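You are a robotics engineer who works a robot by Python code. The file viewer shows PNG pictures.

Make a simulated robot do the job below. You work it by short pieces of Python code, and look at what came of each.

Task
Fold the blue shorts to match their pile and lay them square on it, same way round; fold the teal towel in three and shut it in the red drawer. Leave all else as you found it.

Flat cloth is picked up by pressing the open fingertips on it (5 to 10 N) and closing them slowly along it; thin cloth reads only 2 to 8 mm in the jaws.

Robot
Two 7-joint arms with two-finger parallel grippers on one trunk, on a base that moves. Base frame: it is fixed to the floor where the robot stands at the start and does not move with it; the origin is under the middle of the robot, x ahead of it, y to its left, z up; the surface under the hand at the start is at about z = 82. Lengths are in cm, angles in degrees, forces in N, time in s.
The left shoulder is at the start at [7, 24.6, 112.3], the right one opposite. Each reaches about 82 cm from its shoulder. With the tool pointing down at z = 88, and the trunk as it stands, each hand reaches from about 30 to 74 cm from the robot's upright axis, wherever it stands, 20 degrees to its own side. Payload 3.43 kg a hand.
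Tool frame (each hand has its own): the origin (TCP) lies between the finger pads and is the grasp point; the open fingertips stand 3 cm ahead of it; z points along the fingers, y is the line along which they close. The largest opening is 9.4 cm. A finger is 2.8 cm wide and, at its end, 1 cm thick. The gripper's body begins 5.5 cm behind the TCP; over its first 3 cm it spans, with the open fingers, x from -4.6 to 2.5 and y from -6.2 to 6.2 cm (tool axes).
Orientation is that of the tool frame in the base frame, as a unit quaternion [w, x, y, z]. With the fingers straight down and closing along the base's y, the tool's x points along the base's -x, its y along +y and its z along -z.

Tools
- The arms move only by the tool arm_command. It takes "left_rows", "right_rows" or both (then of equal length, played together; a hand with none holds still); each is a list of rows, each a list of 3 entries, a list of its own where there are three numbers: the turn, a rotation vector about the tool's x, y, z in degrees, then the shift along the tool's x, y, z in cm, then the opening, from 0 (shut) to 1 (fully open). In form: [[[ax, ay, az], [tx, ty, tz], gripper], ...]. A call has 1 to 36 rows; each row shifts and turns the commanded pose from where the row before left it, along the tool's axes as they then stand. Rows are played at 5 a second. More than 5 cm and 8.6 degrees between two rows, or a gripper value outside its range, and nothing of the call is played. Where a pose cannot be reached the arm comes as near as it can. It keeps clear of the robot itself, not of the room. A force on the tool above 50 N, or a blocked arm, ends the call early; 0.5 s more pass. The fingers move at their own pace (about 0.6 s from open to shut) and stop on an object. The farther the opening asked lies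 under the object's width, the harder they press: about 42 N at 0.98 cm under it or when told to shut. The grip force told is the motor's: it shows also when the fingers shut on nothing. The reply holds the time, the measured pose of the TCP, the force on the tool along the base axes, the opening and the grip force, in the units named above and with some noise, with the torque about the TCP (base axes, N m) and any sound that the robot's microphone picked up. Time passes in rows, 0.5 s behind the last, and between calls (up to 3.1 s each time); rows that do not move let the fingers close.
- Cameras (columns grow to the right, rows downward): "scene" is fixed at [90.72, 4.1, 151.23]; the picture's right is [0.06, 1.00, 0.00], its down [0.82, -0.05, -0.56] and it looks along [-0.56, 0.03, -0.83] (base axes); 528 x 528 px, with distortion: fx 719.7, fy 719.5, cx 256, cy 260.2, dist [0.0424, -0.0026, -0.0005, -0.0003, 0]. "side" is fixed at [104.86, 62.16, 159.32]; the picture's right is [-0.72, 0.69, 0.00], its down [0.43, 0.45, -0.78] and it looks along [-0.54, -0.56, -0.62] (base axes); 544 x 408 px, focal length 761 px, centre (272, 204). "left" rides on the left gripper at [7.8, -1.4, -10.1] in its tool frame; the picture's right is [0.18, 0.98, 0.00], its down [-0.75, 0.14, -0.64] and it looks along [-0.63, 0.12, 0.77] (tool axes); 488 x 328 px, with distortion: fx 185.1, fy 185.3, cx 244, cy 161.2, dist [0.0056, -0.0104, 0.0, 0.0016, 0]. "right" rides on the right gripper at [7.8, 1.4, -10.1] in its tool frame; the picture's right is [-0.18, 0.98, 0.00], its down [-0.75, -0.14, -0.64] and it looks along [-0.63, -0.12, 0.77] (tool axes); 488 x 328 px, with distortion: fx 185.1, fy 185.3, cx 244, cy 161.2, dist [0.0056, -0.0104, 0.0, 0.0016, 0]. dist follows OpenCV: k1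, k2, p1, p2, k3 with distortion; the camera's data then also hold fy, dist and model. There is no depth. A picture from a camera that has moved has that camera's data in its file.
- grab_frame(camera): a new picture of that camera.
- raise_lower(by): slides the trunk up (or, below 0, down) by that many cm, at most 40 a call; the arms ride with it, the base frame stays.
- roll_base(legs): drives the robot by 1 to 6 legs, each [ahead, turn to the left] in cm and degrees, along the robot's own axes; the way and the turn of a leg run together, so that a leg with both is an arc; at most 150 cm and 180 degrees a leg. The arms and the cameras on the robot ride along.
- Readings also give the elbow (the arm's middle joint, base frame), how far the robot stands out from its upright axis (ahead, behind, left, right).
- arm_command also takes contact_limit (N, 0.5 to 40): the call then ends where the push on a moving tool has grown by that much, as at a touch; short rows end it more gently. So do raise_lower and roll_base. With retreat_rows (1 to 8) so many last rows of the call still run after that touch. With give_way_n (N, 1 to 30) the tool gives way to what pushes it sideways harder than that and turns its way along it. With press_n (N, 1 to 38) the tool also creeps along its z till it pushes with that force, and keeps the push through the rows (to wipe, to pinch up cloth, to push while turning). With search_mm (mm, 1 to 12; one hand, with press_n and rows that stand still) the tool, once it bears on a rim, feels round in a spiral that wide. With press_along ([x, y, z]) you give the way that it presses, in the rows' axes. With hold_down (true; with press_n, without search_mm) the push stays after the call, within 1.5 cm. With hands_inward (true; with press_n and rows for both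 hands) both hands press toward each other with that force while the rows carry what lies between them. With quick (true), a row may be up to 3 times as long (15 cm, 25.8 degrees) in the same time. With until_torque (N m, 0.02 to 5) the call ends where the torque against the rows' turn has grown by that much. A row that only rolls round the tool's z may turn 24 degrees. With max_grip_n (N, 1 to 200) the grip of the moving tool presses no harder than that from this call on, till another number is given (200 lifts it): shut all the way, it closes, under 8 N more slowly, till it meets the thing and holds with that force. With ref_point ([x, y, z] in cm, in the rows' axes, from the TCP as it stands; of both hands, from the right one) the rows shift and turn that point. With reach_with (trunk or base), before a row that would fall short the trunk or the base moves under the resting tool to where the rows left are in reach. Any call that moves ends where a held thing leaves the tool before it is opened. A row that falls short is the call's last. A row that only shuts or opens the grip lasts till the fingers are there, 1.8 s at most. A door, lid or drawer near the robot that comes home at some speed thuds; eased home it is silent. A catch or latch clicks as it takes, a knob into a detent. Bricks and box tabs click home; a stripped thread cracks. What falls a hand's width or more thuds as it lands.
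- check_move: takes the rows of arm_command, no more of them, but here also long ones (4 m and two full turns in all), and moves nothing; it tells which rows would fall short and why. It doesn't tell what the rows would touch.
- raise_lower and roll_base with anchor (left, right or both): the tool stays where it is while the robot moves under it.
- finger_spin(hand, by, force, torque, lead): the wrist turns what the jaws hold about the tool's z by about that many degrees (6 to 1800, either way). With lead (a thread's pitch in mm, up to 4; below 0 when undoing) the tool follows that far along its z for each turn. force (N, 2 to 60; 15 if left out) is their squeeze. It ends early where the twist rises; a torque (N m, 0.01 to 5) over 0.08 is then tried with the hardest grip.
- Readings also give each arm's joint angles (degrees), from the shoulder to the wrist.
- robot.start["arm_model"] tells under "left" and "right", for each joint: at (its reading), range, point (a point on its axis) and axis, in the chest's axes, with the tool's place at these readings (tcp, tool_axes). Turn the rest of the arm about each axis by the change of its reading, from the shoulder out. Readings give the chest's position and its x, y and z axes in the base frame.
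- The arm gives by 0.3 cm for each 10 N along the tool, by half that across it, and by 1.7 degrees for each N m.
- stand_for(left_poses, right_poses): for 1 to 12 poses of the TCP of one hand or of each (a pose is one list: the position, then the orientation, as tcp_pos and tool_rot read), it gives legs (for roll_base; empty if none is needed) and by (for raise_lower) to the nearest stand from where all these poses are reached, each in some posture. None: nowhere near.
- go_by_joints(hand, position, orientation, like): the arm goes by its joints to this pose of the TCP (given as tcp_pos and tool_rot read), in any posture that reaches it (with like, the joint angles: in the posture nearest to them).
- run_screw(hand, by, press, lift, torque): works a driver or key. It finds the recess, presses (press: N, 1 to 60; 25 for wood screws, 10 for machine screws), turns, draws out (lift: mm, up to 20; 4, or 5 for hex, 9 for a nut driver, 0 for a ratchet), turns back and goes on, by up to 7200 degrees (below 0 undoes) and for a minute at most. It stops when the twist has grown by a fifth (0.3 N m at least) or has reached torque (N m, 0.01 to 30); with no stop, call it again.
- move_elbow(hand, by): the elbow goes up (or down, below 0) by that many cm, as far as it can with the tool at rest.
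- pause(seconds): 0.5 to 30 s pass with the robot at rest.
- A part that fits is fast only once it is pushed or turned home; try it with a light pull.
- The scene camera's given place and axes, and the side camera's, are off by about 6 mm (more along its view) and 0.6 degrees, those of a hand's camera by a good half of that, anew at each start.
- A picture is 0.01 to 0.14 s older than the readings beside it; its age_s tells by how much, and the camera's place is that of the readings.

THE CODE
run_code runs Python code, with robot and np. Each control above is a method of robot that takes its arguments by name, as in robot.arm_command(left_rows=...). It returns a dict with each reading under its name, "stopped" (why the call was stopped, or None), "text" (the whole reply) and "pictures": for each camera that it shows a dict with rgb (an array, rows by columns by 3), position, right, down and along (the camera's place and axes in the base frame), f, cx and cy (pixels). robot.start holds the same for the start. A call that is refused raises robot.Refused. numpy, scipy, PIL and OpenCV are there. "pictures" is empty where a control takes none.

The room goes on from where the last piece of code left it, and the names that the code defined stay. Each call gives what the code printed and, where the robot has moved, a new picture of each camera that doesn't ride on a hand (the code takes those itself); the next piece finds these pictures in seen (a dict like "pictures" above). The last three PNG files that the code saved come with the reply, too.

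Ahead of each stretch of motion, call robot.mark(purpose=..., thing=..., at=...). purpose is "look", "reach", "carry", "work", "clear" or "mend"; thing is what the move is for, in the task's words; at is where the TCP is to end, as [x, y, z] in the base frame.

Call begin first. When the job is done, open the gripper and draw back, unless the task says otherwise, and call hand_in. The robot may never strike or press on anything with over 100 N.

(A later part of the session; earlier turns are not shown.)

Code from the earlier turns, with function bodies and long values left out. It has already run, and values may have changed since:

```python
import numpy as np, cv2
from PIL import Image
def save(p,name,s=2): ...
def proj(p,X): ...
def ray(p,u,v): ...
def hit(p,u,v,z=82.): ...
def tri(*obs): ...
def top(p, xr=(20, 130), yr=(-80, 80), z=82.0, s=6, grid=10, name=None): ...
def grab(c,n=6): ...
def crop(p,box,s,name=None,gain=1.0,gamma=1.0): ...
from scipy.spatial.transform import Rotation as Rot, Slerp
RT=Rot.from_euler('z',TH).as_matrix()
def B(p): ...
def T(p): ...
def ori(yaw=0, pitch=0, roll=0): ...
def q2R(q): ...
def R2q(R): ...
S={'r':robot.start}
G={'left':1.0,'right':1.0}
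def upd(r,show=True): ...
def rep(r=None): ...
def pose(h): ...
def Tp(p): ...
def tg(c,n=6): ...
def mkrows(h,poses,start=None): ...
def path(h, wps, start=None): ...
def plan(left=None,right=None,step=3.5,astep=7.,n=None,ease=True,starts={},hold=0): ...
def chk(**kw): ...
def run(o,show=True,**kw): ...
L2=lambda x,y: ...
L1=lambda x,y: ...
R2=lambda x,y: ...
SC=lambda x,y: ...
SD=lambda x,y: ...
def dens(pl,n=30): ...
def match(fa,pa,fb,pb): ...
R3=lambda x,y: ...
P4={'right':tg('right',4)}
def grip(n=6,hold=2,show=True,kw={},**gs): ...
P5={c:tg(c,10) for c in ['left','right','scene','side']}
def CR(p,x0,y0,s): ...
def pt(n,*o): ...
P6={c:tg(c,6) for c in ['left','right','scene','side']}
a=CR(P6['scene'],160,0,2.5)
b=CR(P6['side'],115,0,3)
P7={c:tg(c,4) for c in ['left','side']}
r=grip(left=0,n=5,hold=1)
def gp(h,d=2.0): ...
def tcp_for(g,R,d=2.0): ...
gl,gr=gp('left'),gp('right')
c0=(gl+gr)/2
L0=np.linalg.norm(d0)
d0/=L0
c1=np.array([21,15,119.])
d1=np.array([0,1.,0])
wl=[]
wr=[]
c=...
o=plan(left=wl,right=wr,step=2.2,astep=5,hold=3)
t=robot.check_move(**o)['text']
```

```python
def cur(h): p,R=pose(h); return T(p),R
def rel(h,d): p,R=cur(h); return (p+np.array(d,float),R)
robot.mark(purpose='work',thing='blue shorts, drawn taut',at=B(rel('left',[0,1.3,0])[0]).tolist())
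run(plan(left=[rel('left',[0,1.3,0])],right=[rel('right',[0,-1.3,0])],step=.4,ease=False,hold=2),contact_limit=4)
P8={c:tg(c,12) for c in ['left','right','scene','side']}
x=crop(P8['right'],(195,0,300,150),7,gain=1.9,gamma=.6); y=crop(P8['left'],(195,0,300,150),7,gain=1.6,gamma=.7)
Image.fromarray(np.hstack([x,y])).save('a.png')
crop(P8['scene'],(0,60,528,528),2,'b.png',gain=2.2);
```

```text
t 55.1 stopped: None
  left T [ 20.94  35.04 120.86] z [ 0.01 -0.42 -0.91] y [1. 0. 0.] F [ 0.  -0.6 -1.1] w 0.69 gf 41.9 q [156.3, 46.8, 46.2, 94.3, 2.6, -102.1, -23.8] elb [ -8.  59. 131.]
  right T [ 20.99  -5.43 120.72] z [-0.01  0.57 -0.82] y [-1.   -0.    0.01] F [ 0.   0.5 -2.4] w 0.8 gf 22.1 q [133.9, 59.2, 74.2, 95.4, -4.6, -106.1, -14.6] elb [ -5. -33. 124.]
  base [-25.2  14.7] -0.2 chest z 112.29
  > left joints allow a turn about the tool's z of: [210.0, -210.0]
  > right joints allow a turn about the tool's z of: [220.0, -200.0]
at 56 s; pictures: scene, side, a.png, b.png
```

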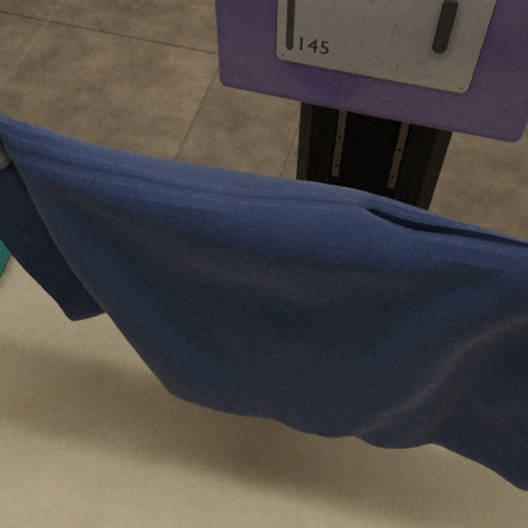

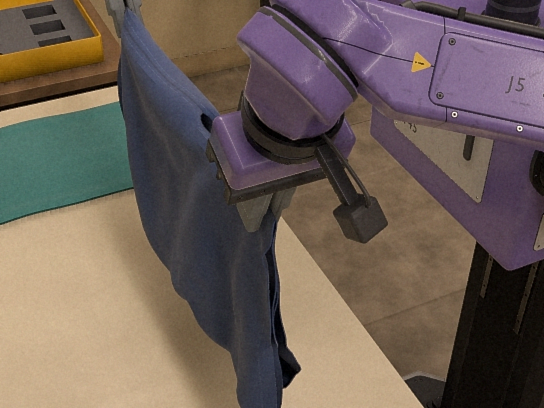

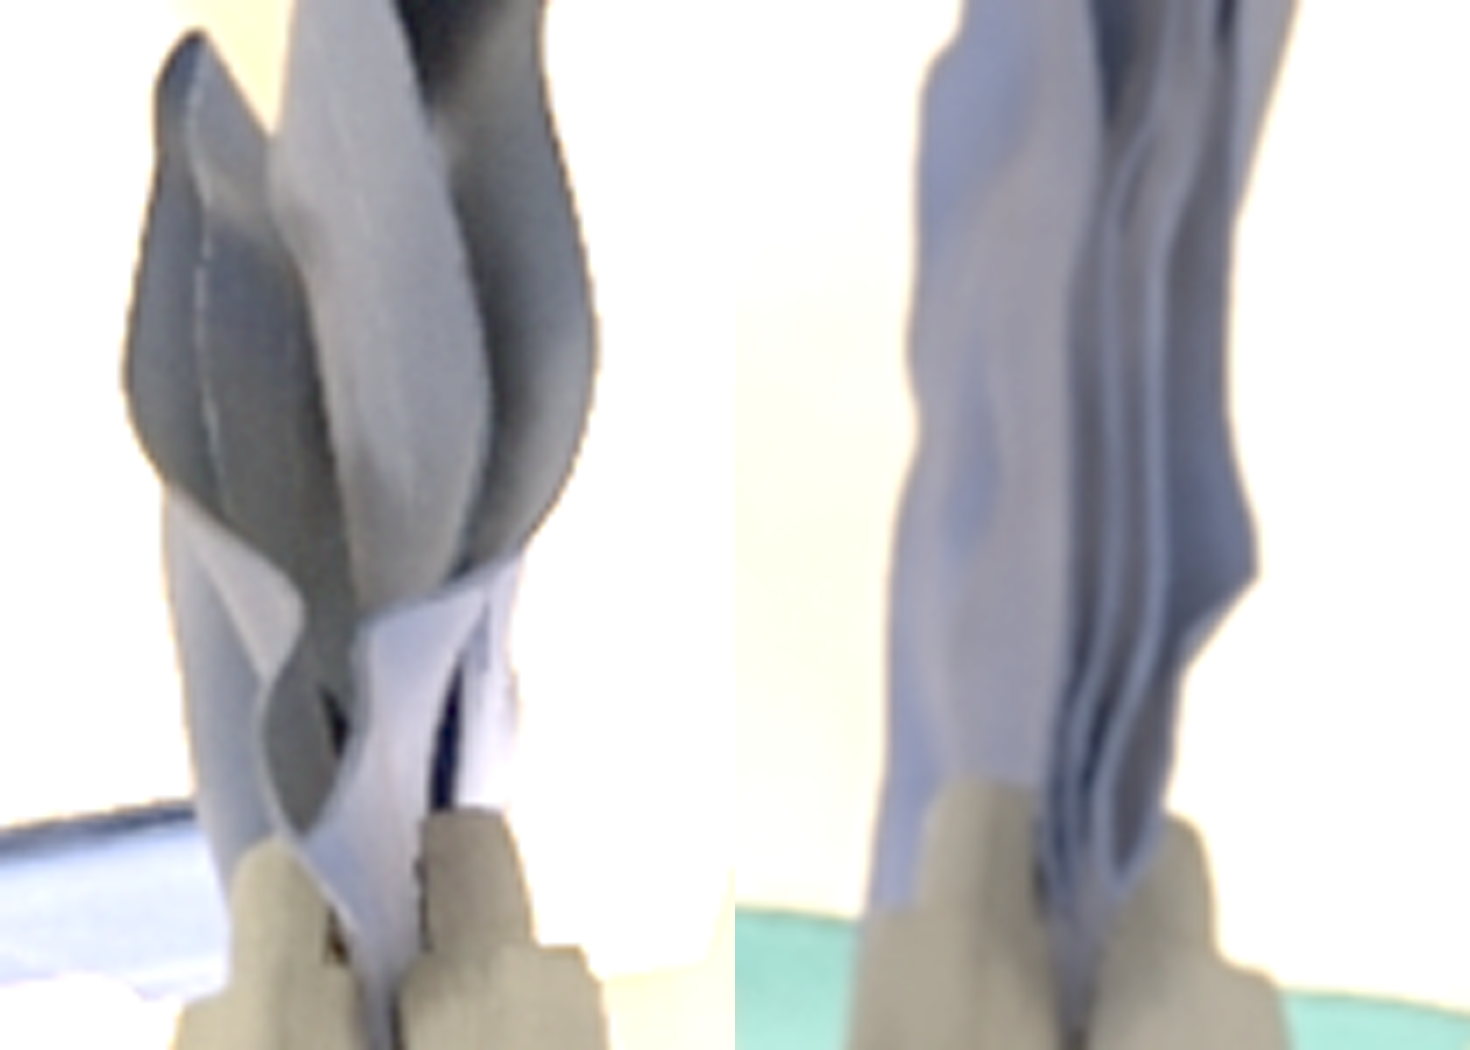

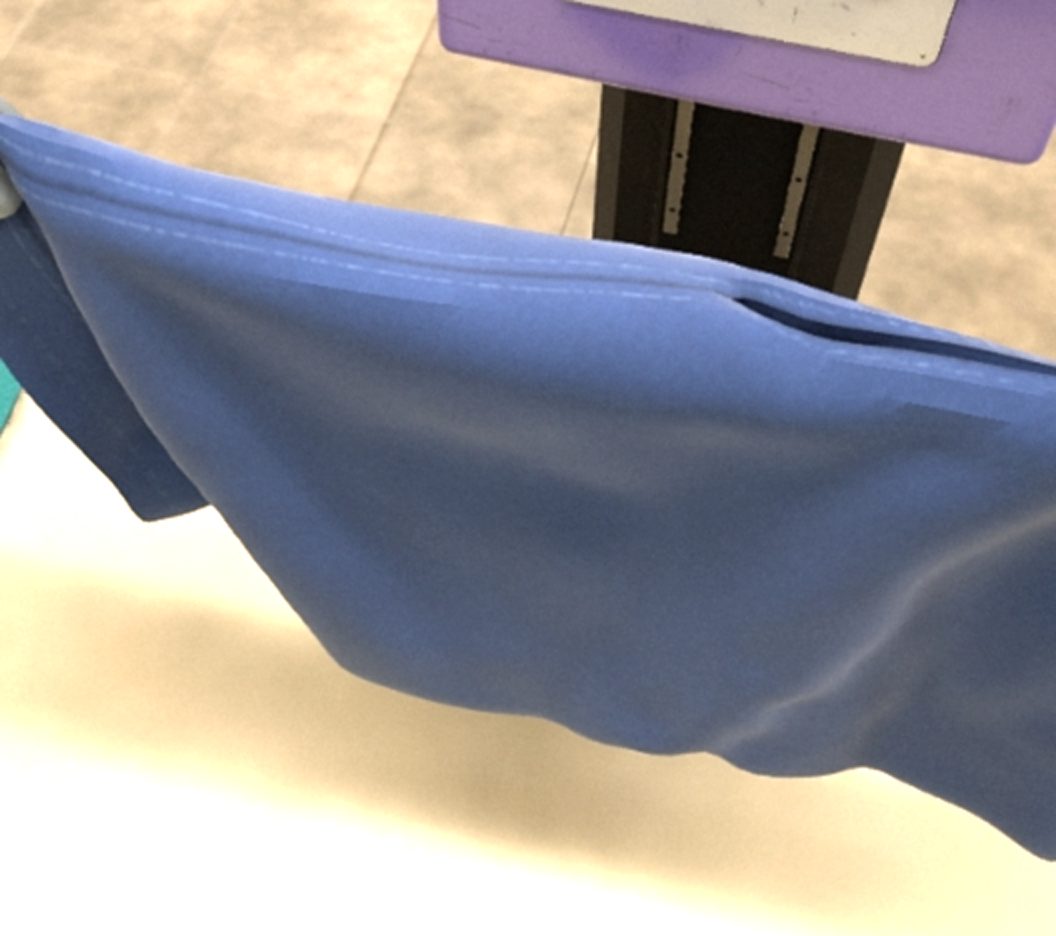

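```python
def hitu(p,x,y,u):
    d=ray(p,x,y); return p['position']+d*(u-p['position'][0])/d[0]
a5=CR(P5['scene'],160,60,3)
Rg=RT.T@ori(90,50); pg=np.array([19.89,12.09,125.95])
for nm,xy in [('band corner',(125,180)),('band',(200,285)),('band2',(290,325)),('seam in',(330,90)),('seam',(440,175)),('tip',(415,265))]:
    X=hitu(*a5(*xy),20.0 if nm!='tip' else 21.4); print(nm,X.round(1),((X-pg)@Rg).round(1))
a=CR(P8['scene'],0,60,2)
for nm,xy,u in [('crotch',(735,297),21),('A waist corner',(145,520),22),('outer',(345,665),24),('outer',(705,752),24),('outer',(865,768),22),('outer',(1050,860),22)]:
    print(nm,hitu(*a(*xy),u).round(1))
rr=CR(P8['right'],195,0,7)
print(tri(a(145,520),rr(197,32)))
print('chest',tri((P8['scene'],218,86),(P8['side'],371,133)),tri((P8['scene'],522,141),(P8['side'],510,270)))
print(gp('left'),gp('right'))
```

```text
band corner [ 20.    9.9 123.7] [ 3.1 -0.1 -0.2]
band [ 20.   11.2 121.3] [ 4.1 -0.1  2.3]
band2 [ 20.   13.  120.8] [ 3.4 -0.1  4. ]
seam in [ 20.   13.7 126.7] [-1.6 -0.1  0.7]
seam [ 20.   15.6 125.3] [-1.7 -0.1  3.1]
tip [ 21.4  15.5 124.5] [-1.1 -1.5  3.5]
crotch [ 21.   19.5 120.5]
A waist corner [22.  -2.  99.8]
outer [24.   6.8 95.2]
outer [24. 22. 96.]
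outer [22.  28.5 93.8]
outer [22.  37.2 89.3]
(array([ 22.0709706 ,  -1.64232121, 100.53512355]), [0.2642709216666007, 0.26427092166659305])
chest (array([-12.72286213,  -0.55091192,  95.94502013]), [0.7553156523773191, 0.7553156523773449]) (array([-12.01994518,  32.52950128,  96.83113641]), [0.576014789458459, 0.5760147894584828])
[ 20.94637343  34.19495973 119.04571936] [ 20.97862701  -4.28276294 119.08154237]
at 56 s; pictures: none, as the robot has not moved
```

```python
Rl=ori(-90,12);Rr=ori(90,5)
wl=[(tcp_for([21,34.7,119.5],Rl),Rl)];wr=[(tcp_for([21,-4.7,119.5],Rr),Rr)]
robot.mark(purpose='work',thing='blue shorts, drawn taut',at=B(wl[0][0]).tolist())
run(plan(left=wl,right=wr,hold=3))
P9={c:tg(c,8) for c in ['left','right','scene','side']}
x=crop(P9['right'],(175,0,320,150),5,gain=1.9,gamma=.6); y=crop(P9['left'],(175,0,320,150),5,gain=1.6,gamma=.7)
Image.fromarray(np.hstack([x,y])).save('a.png')
crop(P9['scene'],(0,60,528,528),2,'b.png',gain=2.2);
```

```text
t 57.7 stopped: None
  left T [ 21.    35.14 121.49] z [ 0.   -0.21 -0.98] y [ 1. -0.  0.] F [-0.2 -0.9 -1.6] w 0.69 gf 42.3 q [158.3, 38.6, 44.4, 91.3, 2.5, -109.7, -19.7] elb [ -7.  56. 134.]
  right T [ 21.01  -4.82 121.52] z [ 0.    0.09 -1.  ] y [-1. -0. -0.] F [-0.2  1.6 -1.4] w 0.8 gf 22.1 q [144.0, 42.3, 65.5, 90.2, -3.9, -125.7, -0.8] elb [ -4. -27. 130.]
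  base [-25.2  14.7] -0.2 chest z 112.29
  > left joints allow a turn about the tool's z of: [210.0, -210.0]
  > right joints allow a turn about the tool's z of: [200.0, -210.0]
at 59 s; pictures: scene, side, a.png, b.png
```

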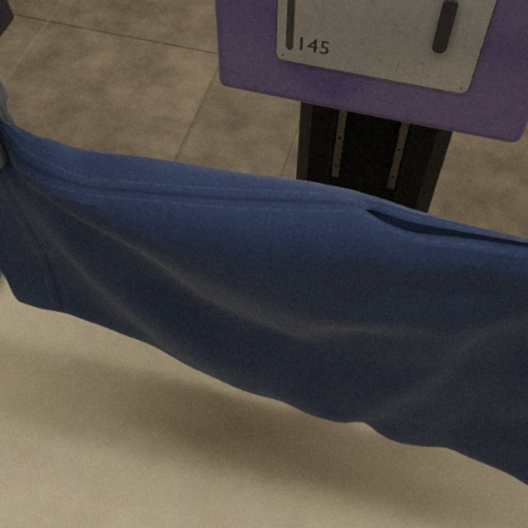

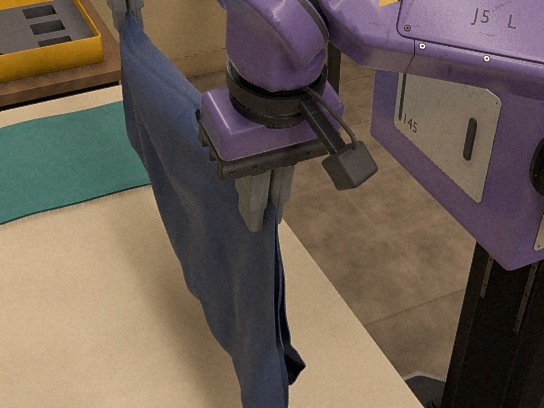

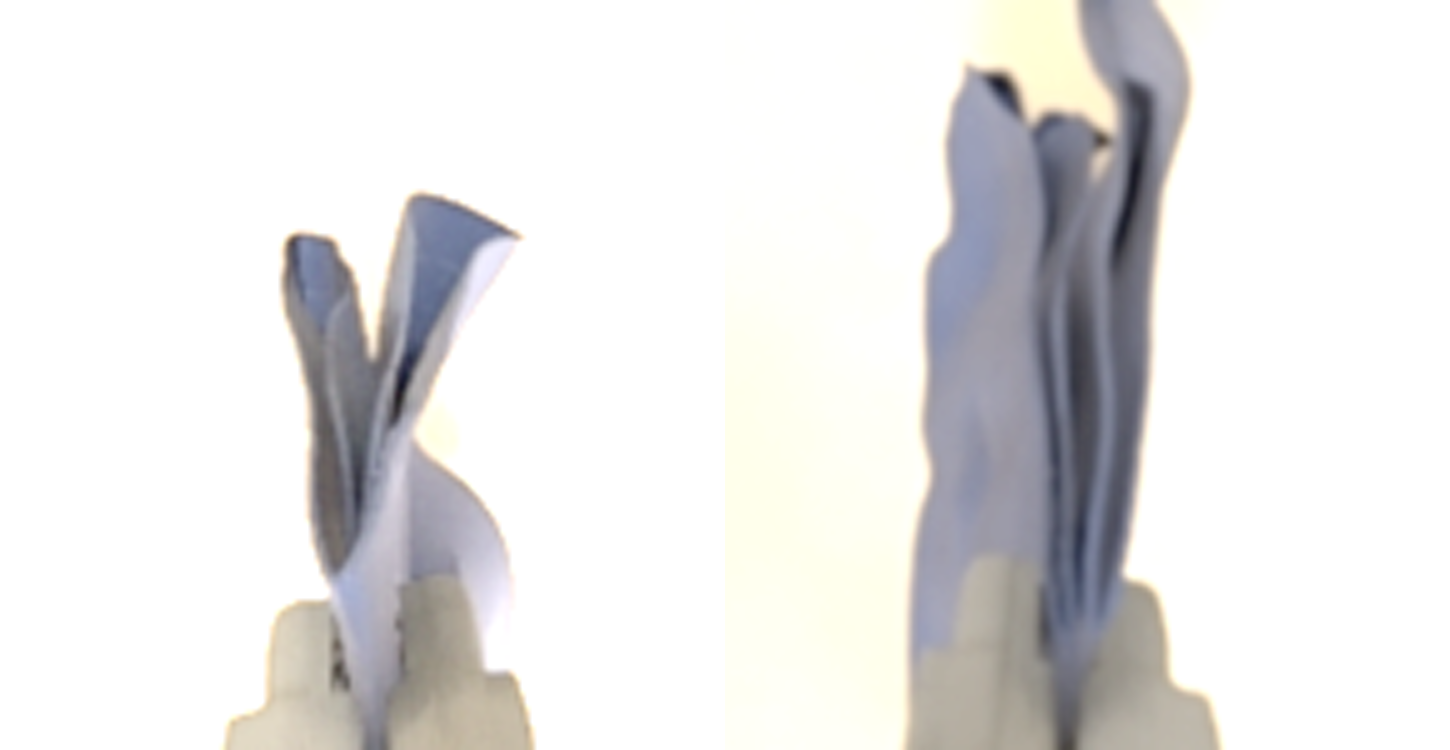

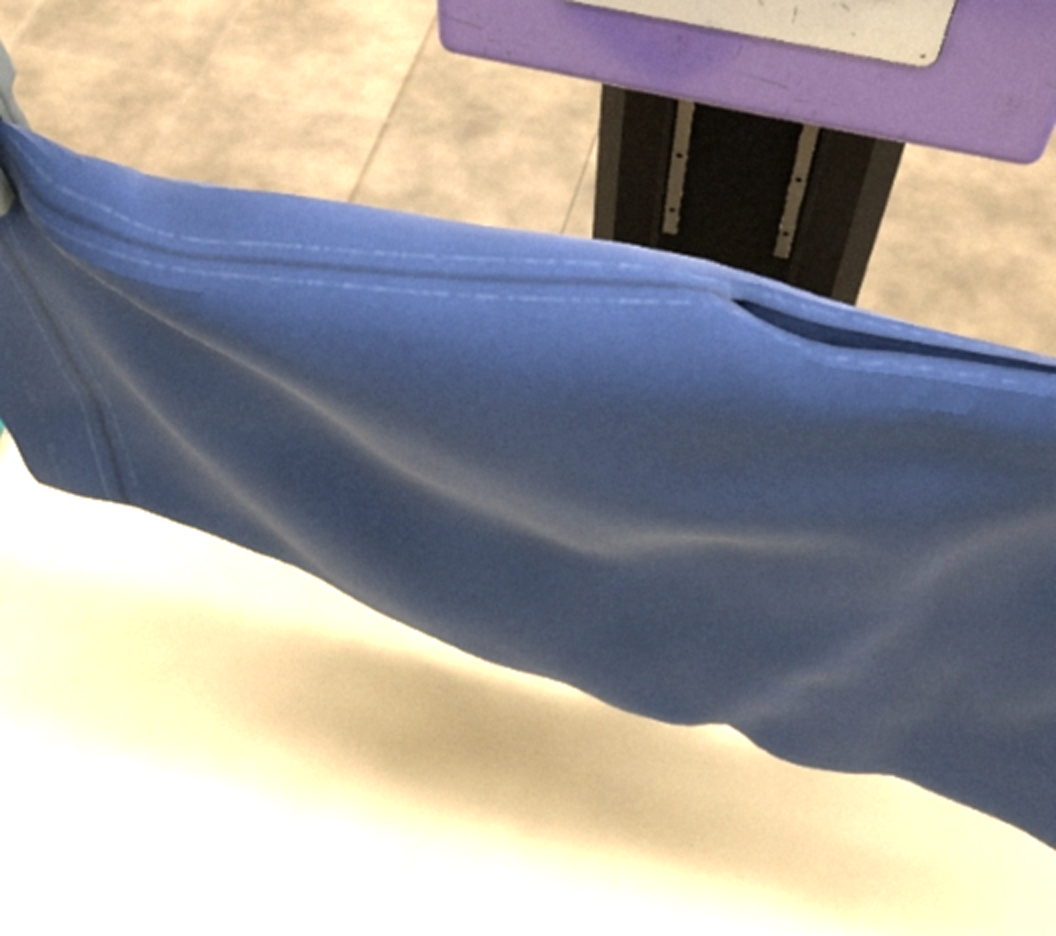

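```python
x=crop(P9['side'],(180,200,340,408),5,gain=1.8,gamma=.7); y=crop(P9['left'],(195,0,300,130),8,gain=1.6,gamma=.7)
Image.fromarray(np.hstack([x,y])).save('a.png')
l=CR(P9['left'],175,0,5); rr=CR(P9['right'],175,0,5)
print('B hem',tri(l(970-725,68),(P9['side'],304,366)))
print('A waist',tri(rr(305,235),(P9['scene'],19,301)))
for z in (99,101,103): print(z,hit(*rr(415,195),z).round(1),hit(*rr(520,237),z).round(1),hit(*rr(305,235),z).round(1))
```

```text
B hem (array([ 17.25957411,  37.33401282, 100.45306674]), [0.0463609768162964, 0.04636097681629864])
A waist (array([ 21.72083517,  -6.55752622, 100.50112211]), [0.14354050154150094, 0.14354050154150047])
99 [18.3 -6.5 99. ] [15.3 -4.9 99. ] [21.7 -6.1 99. ]
101 [ 18.4  -7.  101. ] [ 15.6  -5.4 101. ] [ 21.6  -6.6 101. ]
103 [ 18.5  -7.4 103. ] [ 15.9  -5.9 103. ] [ 21.4  -7.  103. ]
at 59 s; pictures: a.png
```

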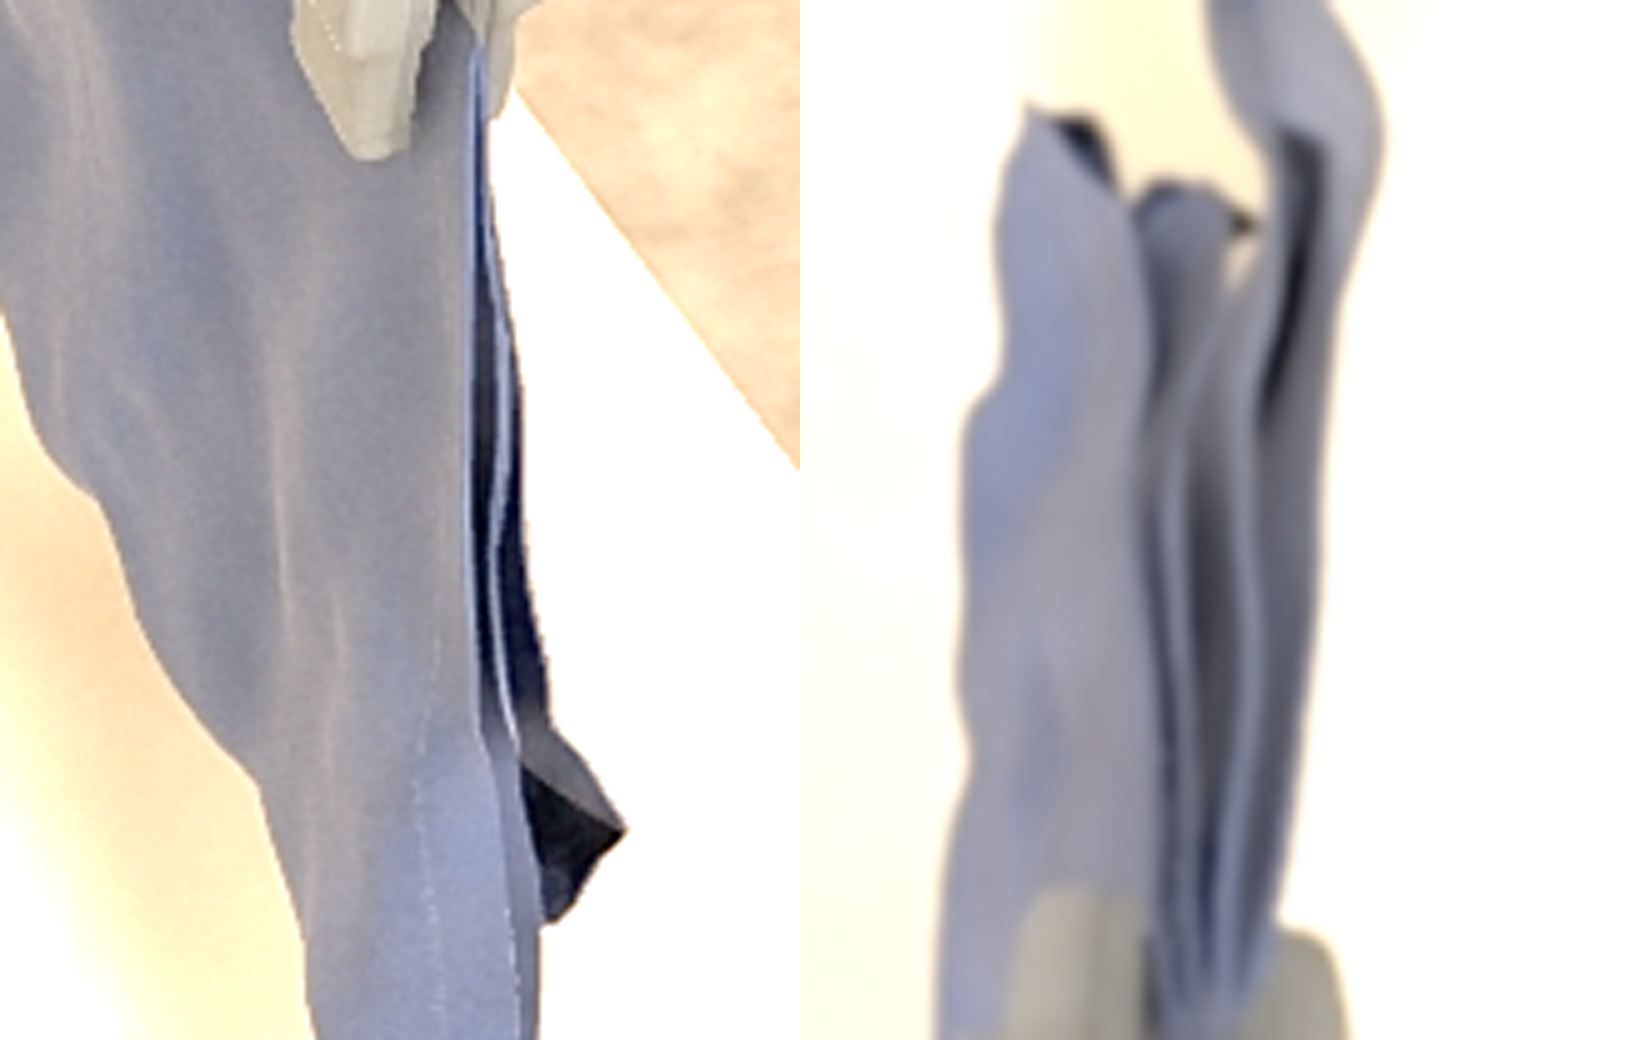

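```python
def fw(R,rho): return RT@Rot.from_euler('y',-rho,degrees=True).as_matrix()@RT.T@R
Rl=fw(ori(-90,18),50);Rr=fw(ori(90,12),50)
wl=[(tcp_for([24,34.7,121],Rl),Rl)];wr=[(tcp_for([24,-4.7,121],Rr),Rr)]
robot.mark(purpose='carry',thing='blue shorts',at=B(wl[0][0]).tolist())
run(plan(left=wl,right=wr,hold=3))
P10={c:tg(c,8) for c in ['left','right','scene','side']}
crop(P10['right'],(120,0,440,200),4,'a.png',gain=1.7,gamma=.7); crop(P10['left'],(60,0,380,200),4,'b.png',gain=1.5,gamma=.75);
```

```text
t 61.3 stopped: None
  left T [ 22.48  35.32 122.21] z [ 0.72 -0.31 -0.62] y [ 0.65 -0.    0.76] F [-0.  -2.1 -1.8] w 0.69 gf 41.0 q [151.2, 69.9, 65.9, 124.4, -61.7, -73.8, -19.5] elb [-11.  66. 123.]
  right T [ 22.42  -5.07 122.22] z [ 0.75  0.21 -0.63] y [-0.64 -0.   -0.77] F [-2.6 -0.9 -3.4] w 0.71 gf 18.9 q [139.1, 67.9, 79.9, 125.1, -65.4, -84.6, -9.5] elb [ -9. -35. 122.]
  base [-25.2  14.7] -0.2 chest z 112.31
  > left joints allow a turn about the tool's z of: [150.0, -190.0]
  > right joints allow a turn about the tool's z of: [180.0, -160.0]
at 62 s; pictures: scene, side, a.png, b.png
```

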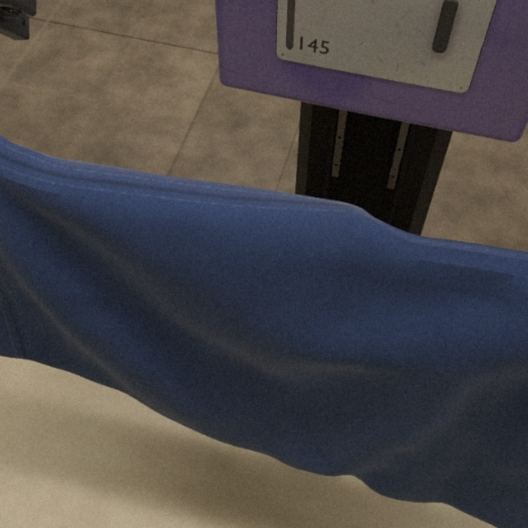

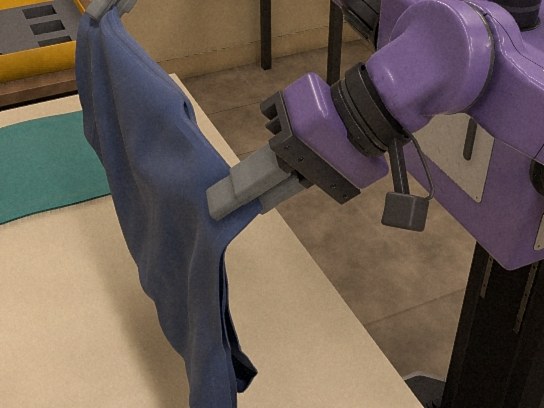

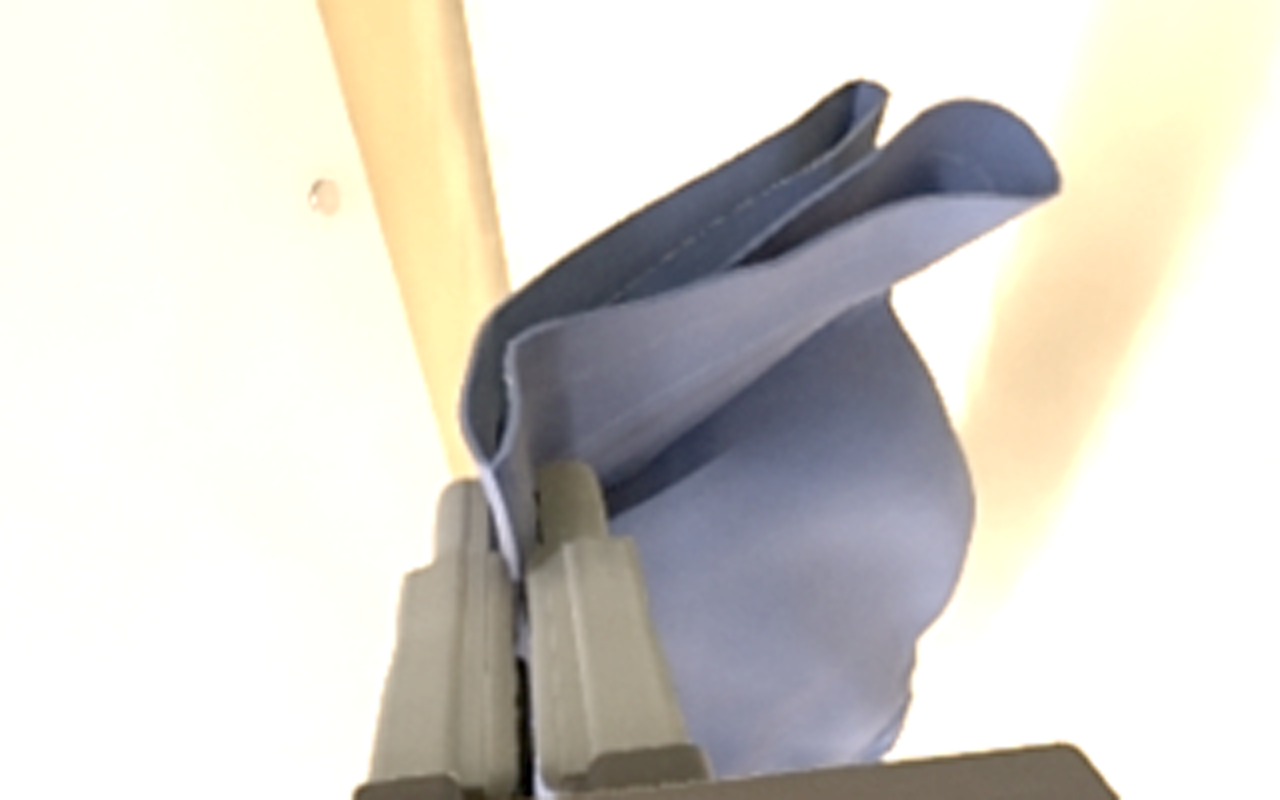

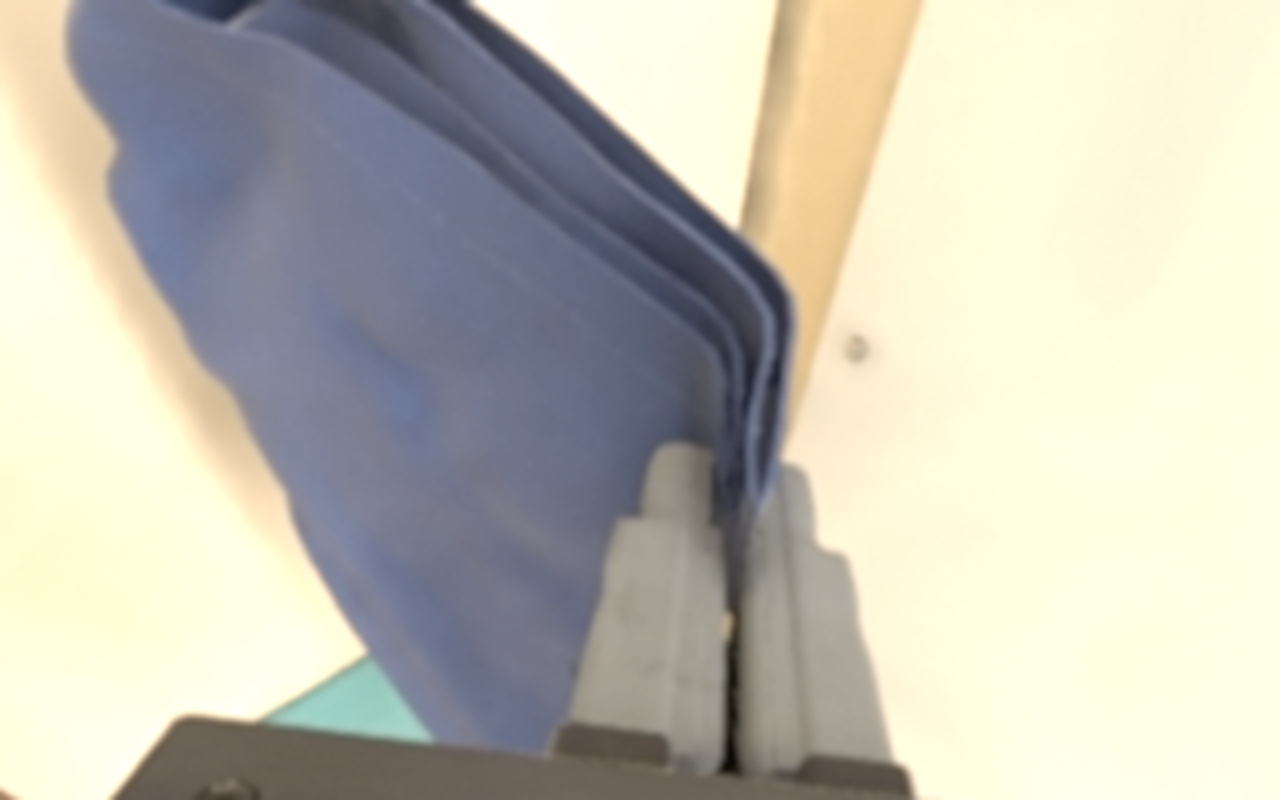

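```python
sd=CR(P9['side'],180,200,5); l=CR(P9['left'],195,0,8)
for s_ in [(625,828),(555,920),(550,725),(522,765)]:
    for l_ in [(1028,105),(1095,122),(1125,200),(1180,183),(1255,228)]:
        X,e=tri(sd(*s_),l(l_[0]-800,l_[1])); print(s_,l_,X.round(1),round(e[0],2))
x=crop(P10['side'],(150,250,290,408),6,gain=1.8,gamma=.6); y=crop(P8['side'],(200,250,340,408),6,gain=1.8,gamma=.6)
Image.fromarray(np.hstack([x,y])).save('a.png')
crop(P10['left'],(40,0,260,110),6,'b.png',gain=1.6,gamma=.75);
crop(P6['left'],(190,0,390,90),7,'c.png',gain=1.9,gamma=.75);
```

```text
(625, 828) (1028, 105) [ 17.2  37.4 100.6] 0.06
(625, 828) (1095, 122) [ 18.   38.  101.8] 0.37
(625, 828) (1125, 200) [ 18.2  37.4 101.5] 0.88
(625, 828) (1180, 183) [ 18.9  38.3 103.1] 1.05
(625, 828) (1255, 228) [ 19.7  38.8 104.6] 1.58
(555, 920) (1028, 105) [17.3 35.9 96. ] 0.63
(555, 920) (1095, 122) [18.2 36.5 97.2] 0.12
(555, 920) (1125, 200) [18.4 35.7 96.6] 0.48
(555, 920) (1180, 183) [19.2 36.8 98.5] 0.69
(555, 920) (1255, 228) [ 20.1  37.4 100.2] 1.32
(550, 725) (1028, 105) [ 18.3  38.  104.6] 0.9
(550, 725) (1095, 122) [ 18.9  38.3 105.3] 0.51
(550, 725) (1125, 200) [ 19.   37.6 104.7] 0.07
(550, 725) (1180, 183) [ 19.6  38.4 105.9] 0.11
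(550, 725) (1255, 228) [ 20.3  38.7 106.9] 0.6
(522, 765) (1028, 105) [ 18.3  37.5 102.9] 1.13
(522, 765) (1095, 122) [ 19.   37.8 103.6] 0.71
(522, 765) (1125, 200) [ 19.1  37.  102.9] 0.23
(522, 765) (1180, 183) [ 19.7  37.8 104.2] 0.04
(522, 765) (1255, 228) [ 20.4  38.2 105.2] 0.49
at 62 s; pictures: a.png, b.png, c.png
```

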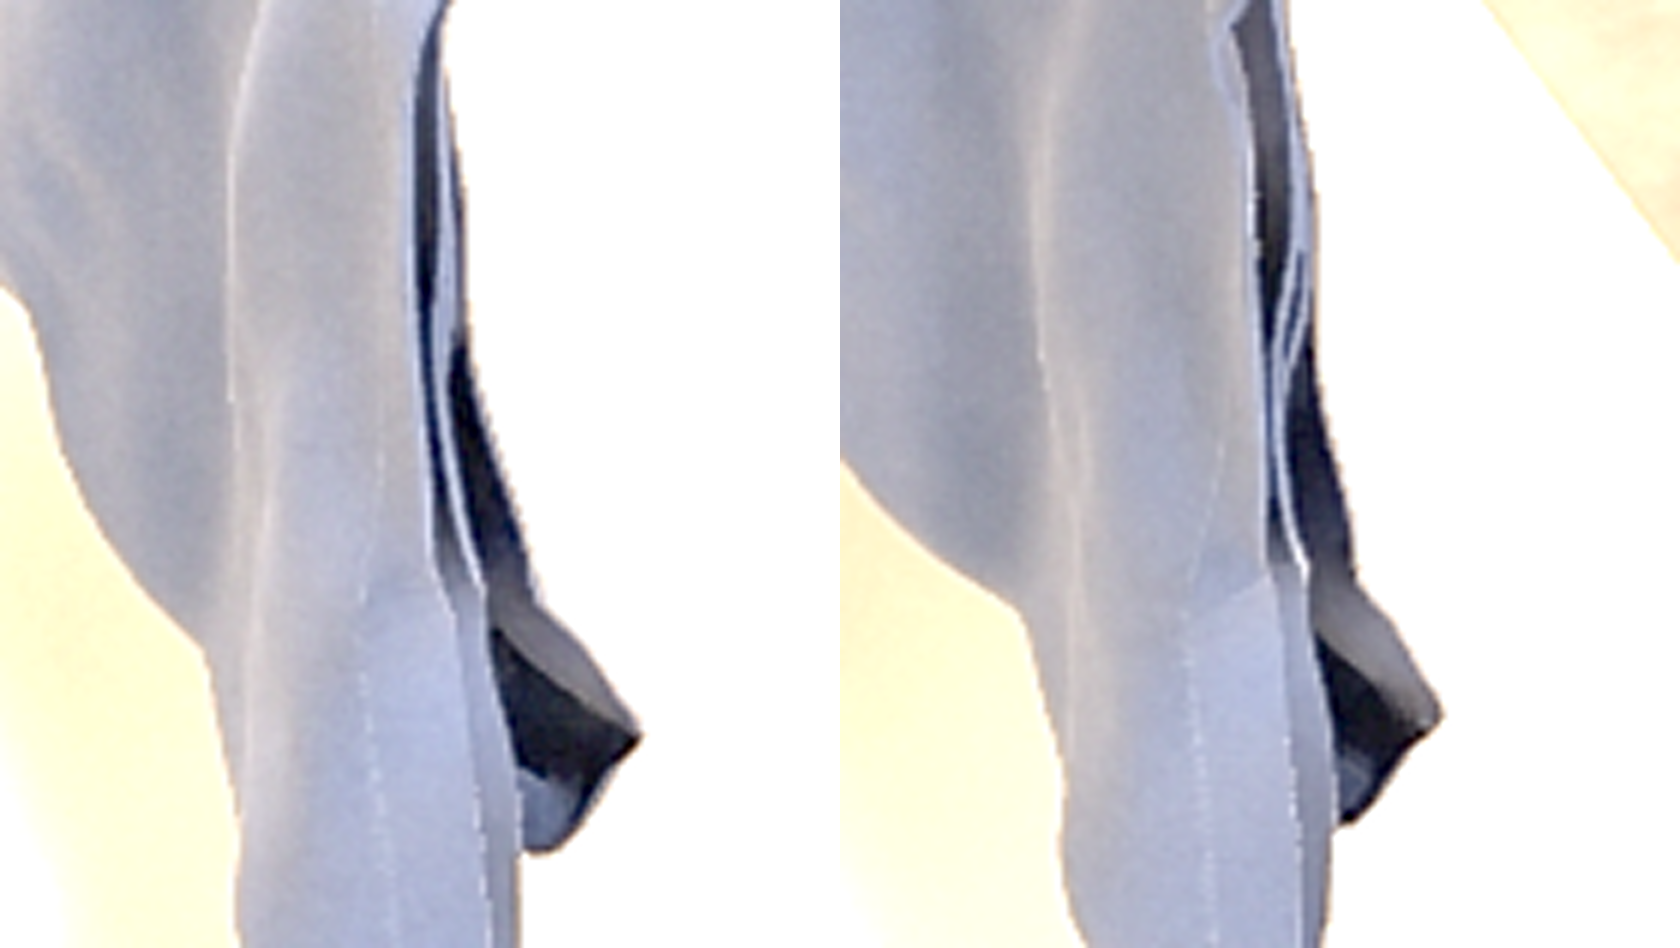

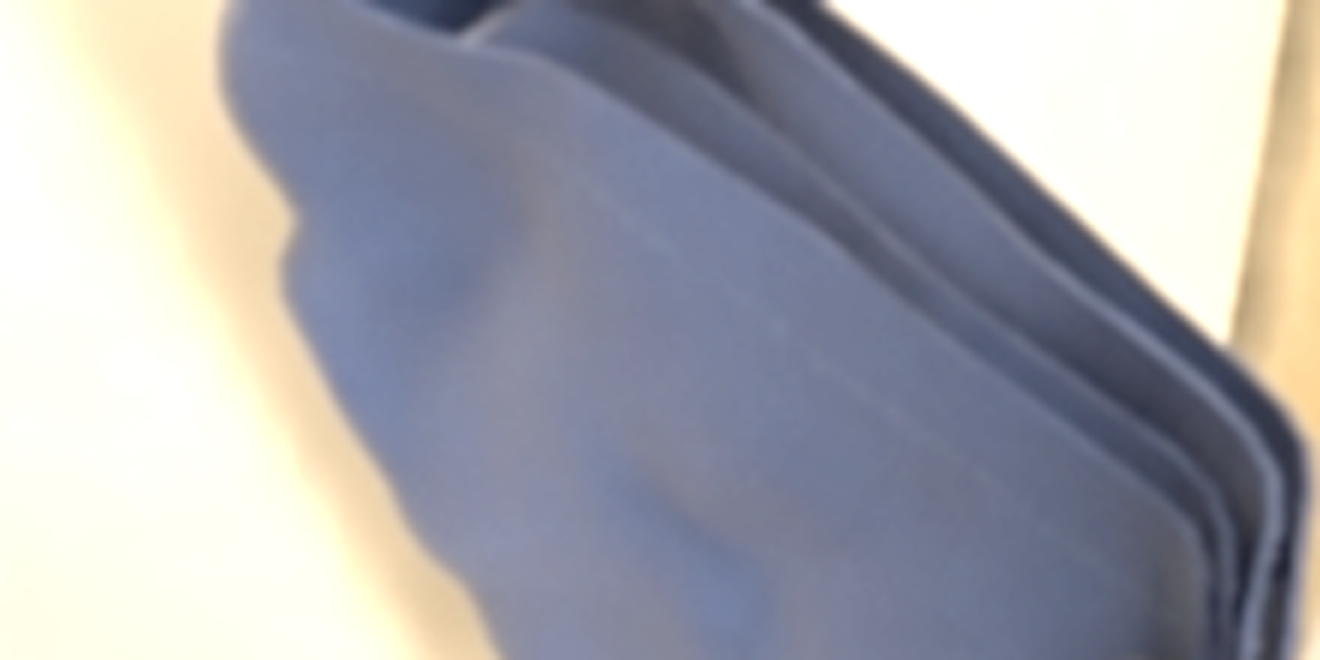

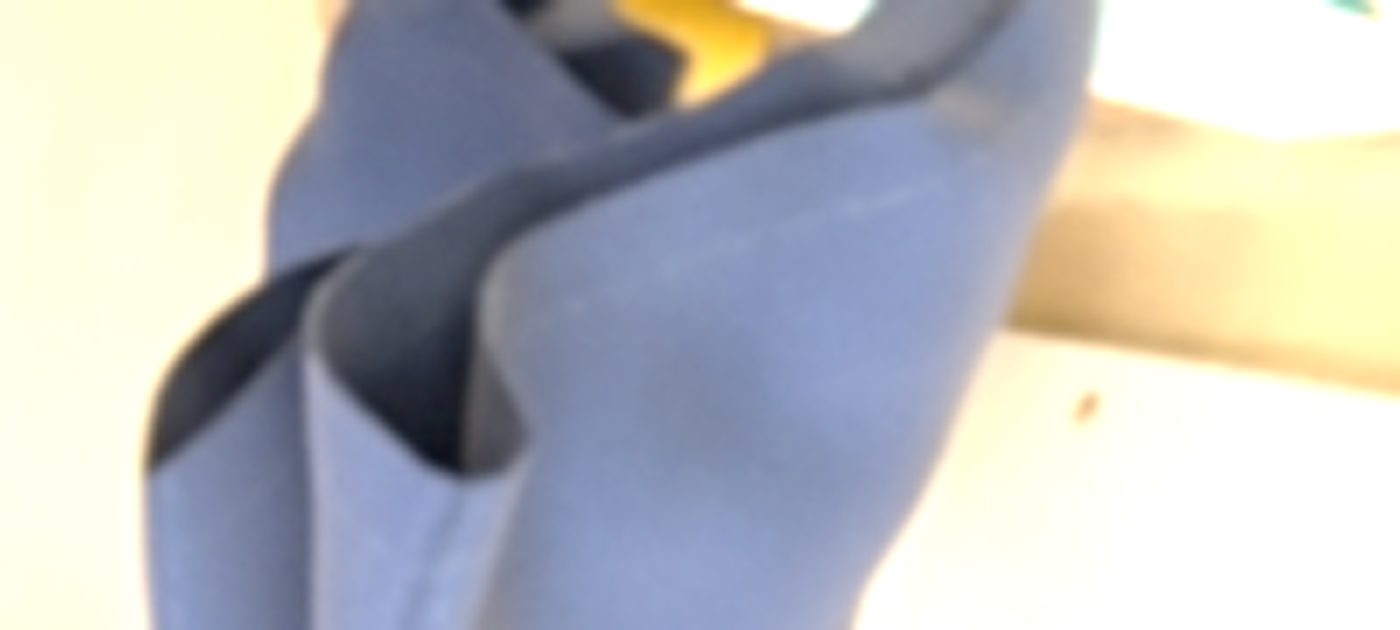

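```python
def baseT():
    b=S['r']['robot x, y, heading']; p=T([b[0],b[1],0]); return p[0],p[1],b[2]+19.04
def virt(wps,stand):
    # waypoints as they would be from 'stand', expressed about the present base
    u,v,h=baseT(); Rz=Rot.from_euler('z',h-stand[2],degrees=True).as_matrix(); out=[]
    for w in wps:
        p=Rz@(np.array(w[0],float)-[stand[0],stand[1],0])+[u,v,0]; out.append((p,Rz@w[1])+tuple(w[2:]))
    return out
def lchk(**hw):
    o={h+'_rows':mkrows(h,[(B(w[0]),w[1],G[h]) for w in wps]) for h,wps in hw.items()}
    return robot.check_move(**o)['text']
def lay_wps():
    wl=[];wr=[]
    for u,zl,zr,rho in [(61,117,116,50),(54,111,109,48),(44,101,98.5,45),(36,92.5,89.5,42),(32,88.5,85.6,40)]:
        Rl=fw(ori(-90,16),rho);Rr=fw(ori(90,12),rho)
        wl.append((tcp_for([u+1.5,67.9,zl],Rl),Rl)); wr.append((tcp_for([u,28.7,zr],Rr),Rr))
    return wl,wr
wl,wr=lay_wps()
for st in [(-15,49,0),(-12,49,0)]:
    print(st,lchk(left=virt(wl,st),right=virt(wr,st)))
```

```text
(-15, 49, 0) every row is in reach
(-12, 49, 0) every row is in reach
at 62 s; pictures: scene, side
```

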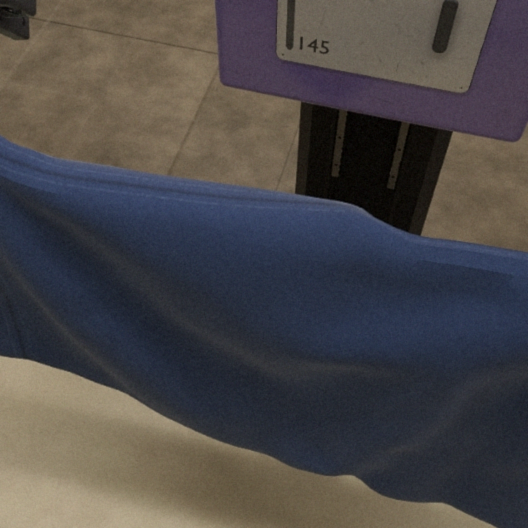

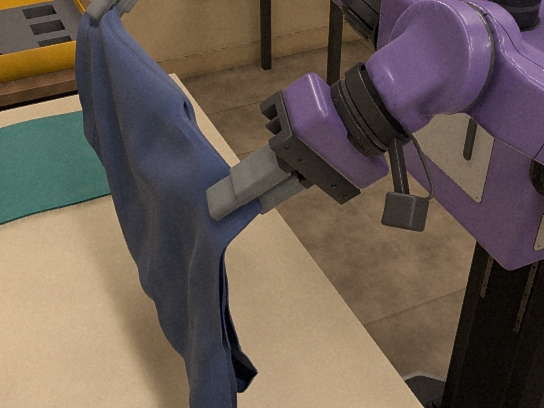

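```python
def legs_to(u1,v1,h1,back=False):
    u,v,h=baseT(); d=np.array([u1-u,v1-v]); a=np.degrees(np.arctan2(d[1],d[0])); n=float(np.linalg.norm(d))
    if back: a+=180; n=-n
    w=lambda x:float((x+180)%360-180)
    return [[0,w(a-h)],[n,0],[0,w(h1-a)]]
robot.mark(purpose='carry',thing='blue shorts',at=B([32.5,69.5,122]).tolist())
r=upd(robot.roll_base(legs=legs_to(-15,49,0)))
P11={c:tg(c,6) for c in ['left','right']}
save(P11['left'],'l.png');save(P11['right'],'r.png')
top(P11['left'],(15,70),(30,95),z=84.8,s=14,grid=5,name='a.png');
```

```text
t 70.6 stopped: None
  left T [ 34.36  68.55 122.18] z [ 0.71 -0.33 -0.62] y [ 0.65 -0.02  0.76] F [ 0.3 -2.1 -1.9] w 0.67 gf 42.0 q [151.3, 69.9, 65.8, 124.4, -61.9, -73.6, -19.6] elb [  1. 100. 123.]
  right T [ 33.23  28.13 122.25] z [ 0.75  0.19 -0.63] y [-0.64  0.01 -0.76] F [-2.7 -0.8 -3.6] w 0.71 gf 18.7 q [139.3, 67.8, 79.7, 124.9, -65.1, -84.6, -9.7] elb [  1.  -1. 122.]
  base [-13.8  49.6] -1.6 chest z 112.31
at 73 s; pictures: scene, side, l.png, r.png, a.png
```

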